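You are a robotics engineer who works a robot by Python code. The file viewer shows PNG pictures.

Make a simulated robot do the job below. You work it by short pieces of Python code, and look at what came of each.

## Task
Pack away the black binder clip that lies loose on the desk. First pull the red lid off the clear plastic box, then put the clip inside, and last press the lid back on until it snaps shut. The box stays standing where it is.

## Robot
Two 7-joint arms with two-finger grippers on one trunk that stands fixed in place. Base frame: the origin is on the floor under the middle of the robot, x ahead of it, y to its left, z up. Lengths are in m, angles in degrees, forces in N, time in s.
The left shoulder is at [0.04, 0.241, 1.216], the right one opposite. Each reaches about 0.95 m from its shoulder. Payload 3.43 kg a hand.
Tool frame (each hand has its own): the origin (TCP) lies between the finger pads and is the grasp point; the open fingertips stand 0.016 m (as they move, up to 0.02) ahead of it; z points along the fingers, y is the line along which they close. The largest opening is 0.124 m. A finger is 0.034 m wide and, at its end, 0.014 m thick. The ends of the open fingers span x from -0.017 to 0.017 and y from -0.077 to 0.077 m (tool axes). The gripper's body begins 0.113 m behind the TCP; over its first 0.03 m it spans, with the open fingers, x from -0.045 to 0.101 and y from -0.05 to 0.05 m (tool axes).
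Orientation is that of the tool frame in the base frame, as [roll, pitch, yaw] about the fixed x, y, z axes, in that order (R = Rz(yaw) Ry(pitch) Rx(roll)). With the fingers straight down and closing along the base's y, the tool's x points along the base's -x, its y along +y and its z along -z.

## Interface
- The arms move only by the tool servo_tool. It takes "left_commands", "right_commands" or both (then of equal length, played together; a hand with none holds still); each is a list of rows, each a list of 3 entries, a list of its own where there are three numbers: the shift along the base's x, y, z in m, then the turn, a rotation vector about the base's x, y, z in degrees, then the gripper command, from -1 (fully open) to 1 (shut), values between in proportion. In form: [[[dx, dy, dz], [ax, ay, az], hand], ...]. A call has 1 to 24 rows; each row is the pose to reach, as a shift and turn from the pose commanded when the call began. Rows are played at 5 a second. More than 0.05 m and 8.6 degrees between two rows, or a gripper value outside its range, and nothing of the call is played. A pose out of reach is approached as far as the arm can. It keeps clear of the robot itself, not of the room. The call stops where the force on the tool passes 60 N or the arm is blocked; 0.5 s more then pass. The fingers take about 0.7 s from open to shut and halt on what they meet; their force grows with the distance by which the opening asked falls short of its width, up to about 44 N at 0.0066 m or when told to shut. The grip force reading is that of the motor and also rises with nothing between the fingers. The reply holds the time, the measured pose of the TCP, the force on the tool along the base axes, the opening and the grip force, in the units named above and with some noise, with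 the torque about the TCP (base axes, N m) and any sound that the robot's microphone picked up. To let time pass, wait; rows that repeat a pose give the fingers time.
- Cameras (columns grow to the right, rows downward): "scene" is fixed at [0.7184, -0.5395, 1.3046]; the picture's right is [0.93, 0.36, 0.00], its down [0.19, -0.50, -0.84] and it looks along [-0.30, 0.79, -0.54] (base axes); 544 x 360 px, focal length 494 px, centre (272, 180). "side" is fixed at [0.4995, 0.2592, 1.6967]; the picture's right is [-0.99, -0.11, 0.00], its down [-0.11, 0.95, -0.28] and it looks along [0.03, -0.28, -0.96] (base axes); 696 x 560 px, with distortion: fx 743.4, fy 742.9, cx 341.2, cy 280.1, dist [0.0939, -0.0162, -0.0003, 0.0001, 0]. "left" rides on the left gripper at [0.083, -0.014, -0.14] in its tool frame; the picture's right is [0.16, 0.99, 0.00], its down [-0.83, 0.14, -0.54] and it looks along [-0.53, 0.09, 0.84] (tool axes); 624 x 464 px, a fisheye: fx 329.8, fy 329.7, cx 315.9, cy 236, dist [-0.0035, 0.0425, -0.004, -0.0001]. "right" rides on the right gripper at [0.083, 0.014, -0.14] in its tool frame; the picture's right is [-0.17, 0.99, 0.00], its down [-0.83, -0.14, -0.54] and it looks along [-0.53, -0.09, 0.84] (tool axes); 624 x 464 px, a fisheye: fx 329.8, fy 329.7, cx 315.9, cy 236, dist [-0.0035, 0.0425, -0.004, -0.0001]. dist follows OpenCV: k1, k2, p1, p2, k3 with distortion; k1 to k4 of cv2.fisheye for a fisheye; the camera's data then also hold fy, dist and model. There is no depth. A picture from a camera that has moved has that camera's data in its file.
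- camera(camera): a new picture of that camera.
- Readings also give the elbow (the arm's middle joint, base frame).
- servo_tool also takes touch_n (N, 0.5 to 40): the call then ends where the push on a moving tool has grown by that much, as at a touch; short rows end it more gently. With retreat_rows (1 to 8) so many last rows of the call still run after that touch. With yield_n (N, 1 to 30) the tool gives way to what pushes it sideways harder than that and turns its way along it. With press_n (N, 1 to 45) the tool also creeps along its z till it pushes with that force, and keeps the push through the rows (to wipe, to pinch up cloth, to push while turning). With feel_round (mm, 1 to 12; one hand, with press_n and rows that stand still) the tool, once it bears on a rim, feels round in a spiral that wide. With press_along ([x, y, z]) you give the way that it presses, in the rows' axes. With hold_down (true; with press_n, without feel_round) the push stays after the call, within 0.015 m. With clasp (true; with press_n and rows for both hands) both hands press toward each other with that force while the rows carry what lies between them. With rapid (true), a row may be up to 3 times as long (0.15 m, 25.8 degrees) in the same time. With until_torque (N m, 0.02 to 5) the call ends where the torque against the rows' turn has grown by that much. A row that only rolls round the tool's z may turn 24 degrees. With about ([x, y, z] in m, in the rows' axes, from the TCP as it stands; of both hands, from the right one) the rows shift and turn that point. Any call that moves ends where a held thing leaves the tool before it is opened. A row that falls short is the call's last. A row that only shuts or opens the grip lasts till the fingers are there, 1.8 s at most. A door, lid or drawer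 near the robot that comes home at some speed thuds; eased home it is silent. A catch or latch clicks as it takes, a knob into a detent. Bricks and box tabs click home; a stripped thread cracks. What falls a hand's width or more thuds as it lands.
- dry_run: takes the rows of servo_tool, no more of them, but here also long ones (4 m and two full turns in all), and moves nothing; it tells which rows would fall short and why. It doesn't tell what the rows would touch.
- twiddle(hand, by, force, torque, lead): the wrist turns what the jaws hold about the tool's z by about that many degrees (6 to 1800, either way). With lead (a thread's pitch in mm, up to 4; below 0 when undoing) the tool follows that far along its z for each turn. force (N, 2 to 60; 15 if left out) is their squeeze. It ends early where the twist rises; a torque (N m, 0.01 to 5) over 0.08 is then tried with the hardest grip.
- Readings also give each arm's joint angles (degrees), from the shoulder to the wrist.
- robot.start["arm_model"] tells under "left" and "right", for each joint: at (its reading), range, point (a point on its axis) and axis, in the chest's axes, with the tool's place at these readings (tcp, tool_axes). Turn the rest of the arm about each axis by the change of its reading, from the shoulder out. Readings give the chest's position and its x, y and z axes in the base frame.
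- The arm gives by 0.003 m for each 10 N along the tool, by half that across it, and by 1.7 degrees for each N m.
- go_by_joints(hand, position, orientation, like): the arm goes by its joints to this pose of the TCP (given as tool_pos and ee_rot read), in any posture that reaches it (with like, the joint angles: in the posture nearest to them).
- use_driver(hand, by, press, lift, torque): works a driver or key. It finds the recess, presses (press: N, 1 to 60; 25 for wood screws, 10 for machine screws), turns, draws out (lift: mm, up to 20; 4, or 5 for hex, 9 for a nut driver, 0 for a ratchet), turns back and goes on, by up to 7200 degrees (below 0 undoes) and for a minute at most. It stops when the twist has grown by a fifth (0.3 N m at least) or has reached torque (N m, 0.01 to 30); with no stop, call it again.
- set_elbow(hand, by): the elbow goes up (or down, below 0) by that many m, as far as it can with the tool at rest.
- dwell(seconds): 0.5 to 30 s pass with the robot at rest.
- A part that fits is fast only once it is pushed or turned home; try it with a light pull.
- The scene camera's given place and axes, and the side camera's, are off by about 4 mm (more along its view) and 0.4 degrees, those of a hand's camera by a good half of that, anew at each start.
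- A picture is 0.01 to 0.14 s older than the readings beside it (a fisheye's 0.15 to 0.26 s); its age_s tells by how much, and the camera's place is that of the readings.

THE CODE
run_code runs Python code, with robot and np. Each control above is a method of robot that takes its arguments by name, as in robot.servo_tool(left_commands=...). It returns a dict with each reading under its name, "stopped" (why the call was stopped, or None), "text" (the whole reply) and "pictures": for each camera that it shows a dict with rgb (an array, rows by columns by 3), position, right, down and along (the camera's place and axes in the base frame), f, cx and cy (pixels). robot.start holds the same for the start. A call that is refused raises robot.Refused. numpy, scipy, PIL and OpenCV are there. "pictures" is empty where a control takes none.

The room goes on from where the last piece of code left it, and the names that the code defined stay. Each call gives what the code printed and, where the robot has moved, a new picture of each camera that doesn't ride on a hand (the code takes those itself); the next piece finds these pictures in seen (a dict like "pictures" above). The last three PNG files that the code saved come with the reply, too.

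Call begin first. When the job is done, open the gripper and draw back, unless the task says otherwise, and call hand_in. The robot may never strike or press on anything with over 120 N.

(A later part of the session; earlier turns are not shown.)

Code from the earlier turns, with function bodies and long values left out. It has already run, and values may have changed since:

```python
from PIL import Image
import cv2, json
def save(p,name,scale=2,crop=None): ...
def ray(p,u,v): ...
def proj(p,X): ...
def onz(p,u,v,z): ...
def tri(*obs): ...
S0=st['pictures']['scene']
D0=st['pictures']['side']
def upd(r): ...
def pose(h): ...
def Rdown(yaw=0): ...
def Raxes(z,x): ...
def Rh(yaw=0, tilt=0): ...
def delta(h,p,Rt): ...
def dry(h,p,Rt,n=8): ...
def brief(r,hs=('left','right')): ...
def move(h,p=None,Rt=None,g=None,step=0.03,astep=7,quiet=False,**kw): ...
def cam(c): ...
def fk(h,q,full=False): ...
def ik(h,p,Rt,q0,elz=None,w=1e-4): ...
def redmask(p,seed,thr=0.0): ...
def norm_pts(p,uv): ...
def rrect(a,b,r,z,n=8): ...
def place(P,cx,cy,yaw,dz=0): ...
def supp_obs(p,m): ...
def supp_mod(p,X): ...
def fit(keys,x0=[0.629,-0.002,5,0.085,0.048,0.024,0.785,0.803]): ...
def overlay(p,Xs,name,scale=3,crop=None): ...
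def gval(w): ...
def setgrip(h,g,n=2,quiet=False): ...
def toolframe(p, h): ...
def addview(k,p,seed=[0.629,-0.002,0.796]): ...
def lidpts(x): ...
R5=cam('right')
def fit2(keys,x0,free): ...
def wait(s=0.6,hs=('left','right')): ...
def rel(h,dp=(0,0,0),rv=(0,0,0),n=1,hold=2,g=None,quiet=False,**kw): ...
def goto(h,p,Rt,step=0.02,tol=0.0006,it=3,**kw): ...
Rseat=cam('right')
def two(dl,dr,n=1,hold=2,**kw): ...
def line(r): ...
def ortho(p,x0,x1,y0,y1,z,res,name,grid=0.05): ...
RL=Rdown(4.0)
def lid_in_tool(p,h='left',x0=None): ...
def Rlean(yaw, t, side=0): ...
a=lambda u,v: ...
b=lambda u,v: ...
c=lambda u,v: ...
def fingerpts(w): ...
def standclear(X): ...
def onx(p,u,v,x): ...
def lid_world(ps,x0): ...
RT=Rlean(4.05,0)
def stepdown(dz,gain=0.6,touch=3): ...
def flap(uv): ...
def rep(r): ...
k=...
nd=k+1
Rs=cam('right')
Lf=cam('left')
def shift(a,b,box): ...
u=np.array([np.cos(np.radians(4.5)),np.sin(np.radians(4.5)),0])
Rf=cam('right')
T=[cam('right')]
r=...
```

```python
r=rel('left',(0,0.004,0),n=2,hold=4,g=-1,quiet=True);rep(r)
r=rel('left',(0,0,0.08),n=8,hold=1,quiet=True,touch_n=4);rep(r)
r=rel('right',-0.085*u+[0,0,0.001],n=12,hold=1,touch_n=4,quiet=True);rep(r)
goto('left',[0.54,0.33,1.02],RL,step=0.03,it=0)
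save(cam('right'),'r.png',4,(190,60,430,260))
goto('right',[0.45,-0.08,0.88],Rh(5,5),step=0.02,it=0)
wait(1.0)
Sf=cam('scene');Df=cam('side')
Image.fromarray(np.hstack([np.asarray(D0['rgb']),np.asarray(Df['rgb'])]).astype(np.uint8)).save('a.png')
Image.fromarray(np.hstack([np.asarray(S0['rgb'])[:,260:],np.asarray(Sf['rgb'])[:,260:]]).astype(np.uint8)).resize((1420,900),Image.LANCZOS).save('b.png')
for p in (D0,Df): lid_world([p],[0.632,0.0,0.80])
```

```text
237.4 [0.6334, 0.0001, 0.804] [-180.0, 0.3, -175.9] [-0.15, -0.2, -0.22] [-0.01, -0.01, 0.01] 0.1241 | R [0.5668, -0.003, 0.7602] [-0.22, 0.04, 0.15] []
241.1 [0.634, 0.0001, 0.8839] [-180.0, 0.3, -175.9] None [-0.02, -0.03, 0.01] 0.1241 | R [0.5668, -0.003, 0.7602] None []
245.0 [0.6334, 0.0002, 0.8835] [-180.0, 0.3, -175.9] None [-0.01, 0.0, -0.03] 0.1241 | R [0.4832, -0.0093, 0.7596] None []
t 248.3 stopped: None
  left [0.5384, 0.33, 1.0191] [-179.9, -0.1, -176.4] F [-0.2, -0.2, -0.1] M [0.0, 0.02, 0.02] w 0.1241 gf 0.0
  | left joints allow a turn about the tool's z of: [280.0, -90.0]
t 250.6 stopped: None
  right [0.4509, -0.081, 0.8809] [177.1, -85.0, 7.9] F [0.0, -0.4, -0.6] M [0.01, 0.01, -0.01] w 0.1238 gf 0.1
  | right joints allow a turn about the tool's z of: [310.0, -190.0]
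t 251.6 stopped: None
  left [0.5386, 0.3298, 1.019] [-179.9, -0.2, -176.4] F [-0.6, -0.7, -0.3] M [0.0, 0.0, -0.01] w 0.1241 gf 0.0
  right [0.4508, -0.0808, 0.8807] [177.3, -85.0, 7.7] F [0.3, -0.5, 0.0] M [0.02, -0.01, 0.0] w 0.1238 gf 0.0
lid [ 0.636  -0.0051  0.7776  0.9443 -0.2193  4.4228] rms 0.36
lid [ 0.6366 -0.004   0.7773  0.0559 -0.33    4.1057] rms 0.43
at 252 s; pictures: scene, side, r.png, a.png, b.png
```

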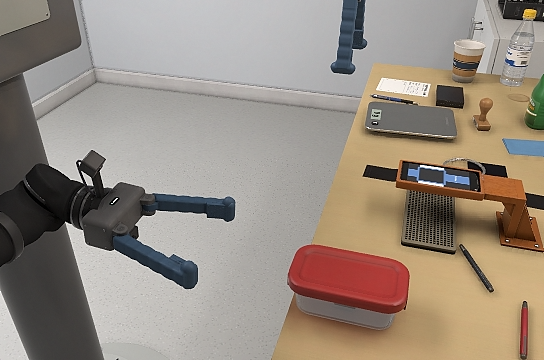

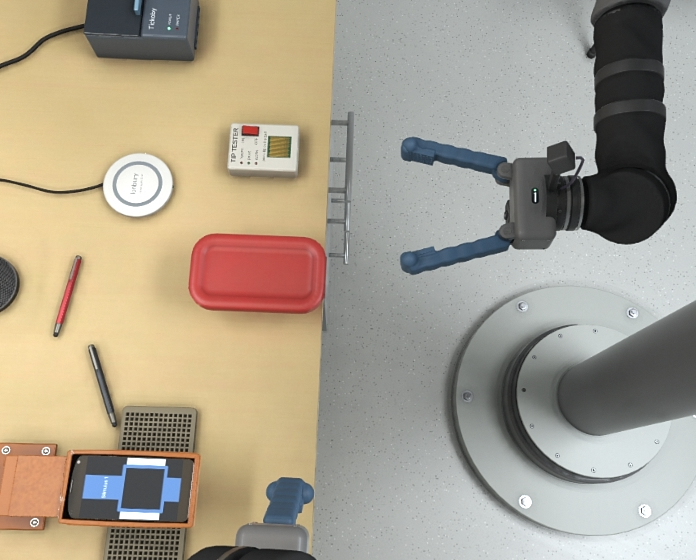

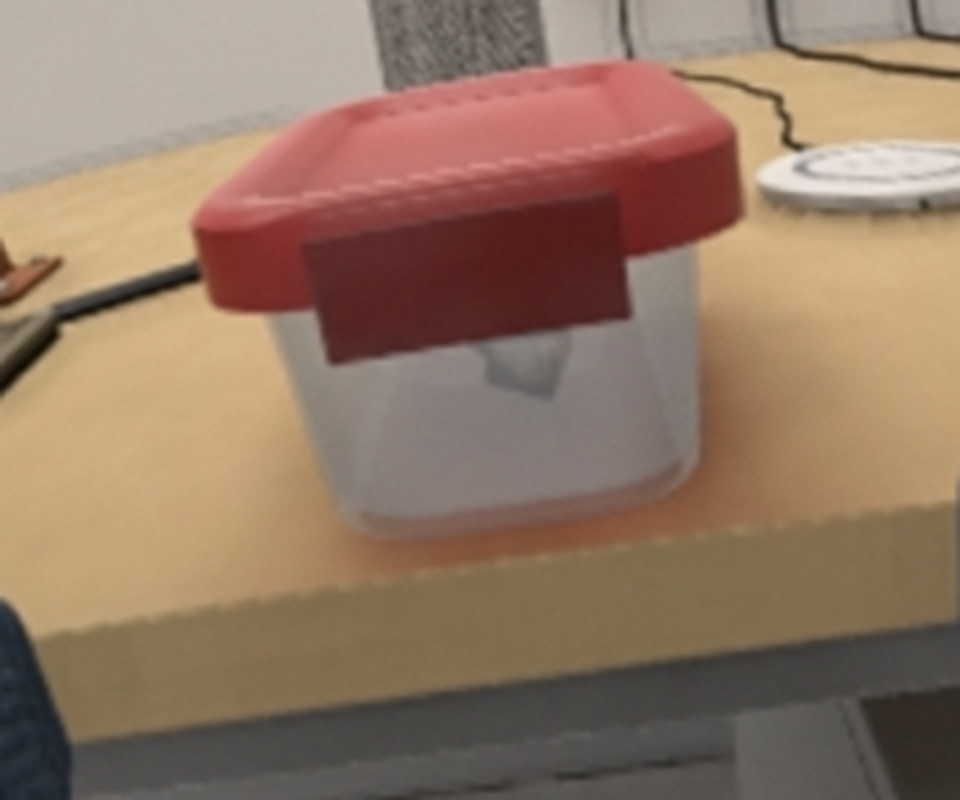

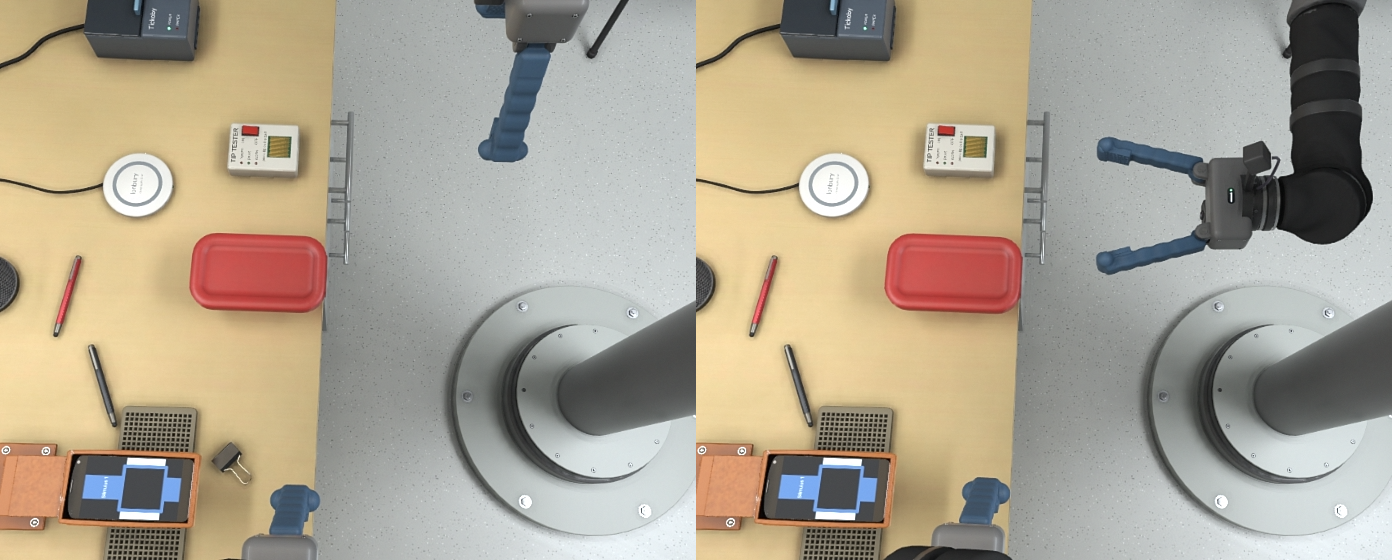

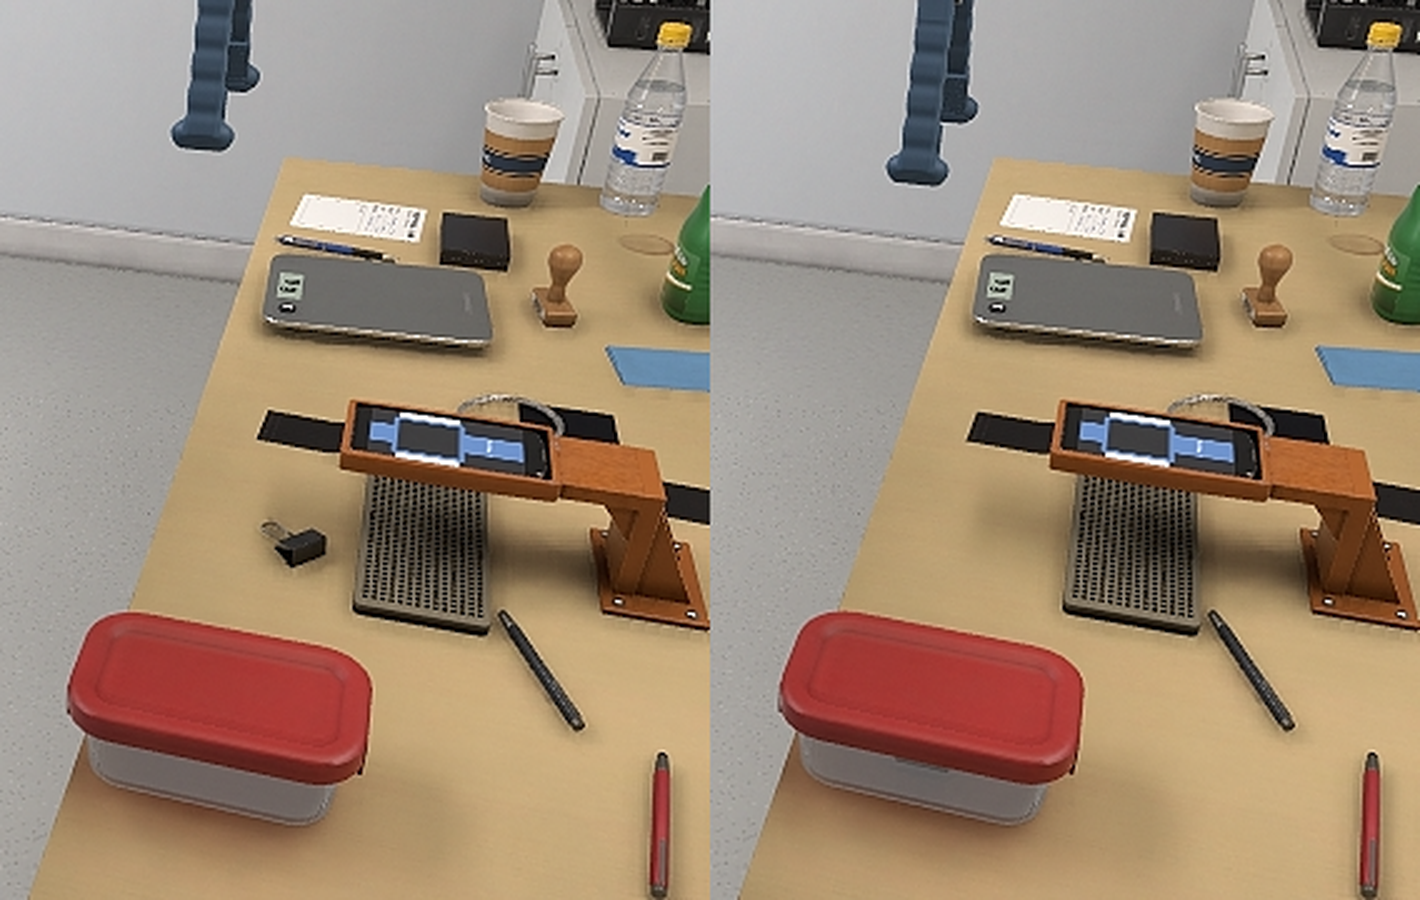

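Request:
hand_in()

```text
Handed in.
```

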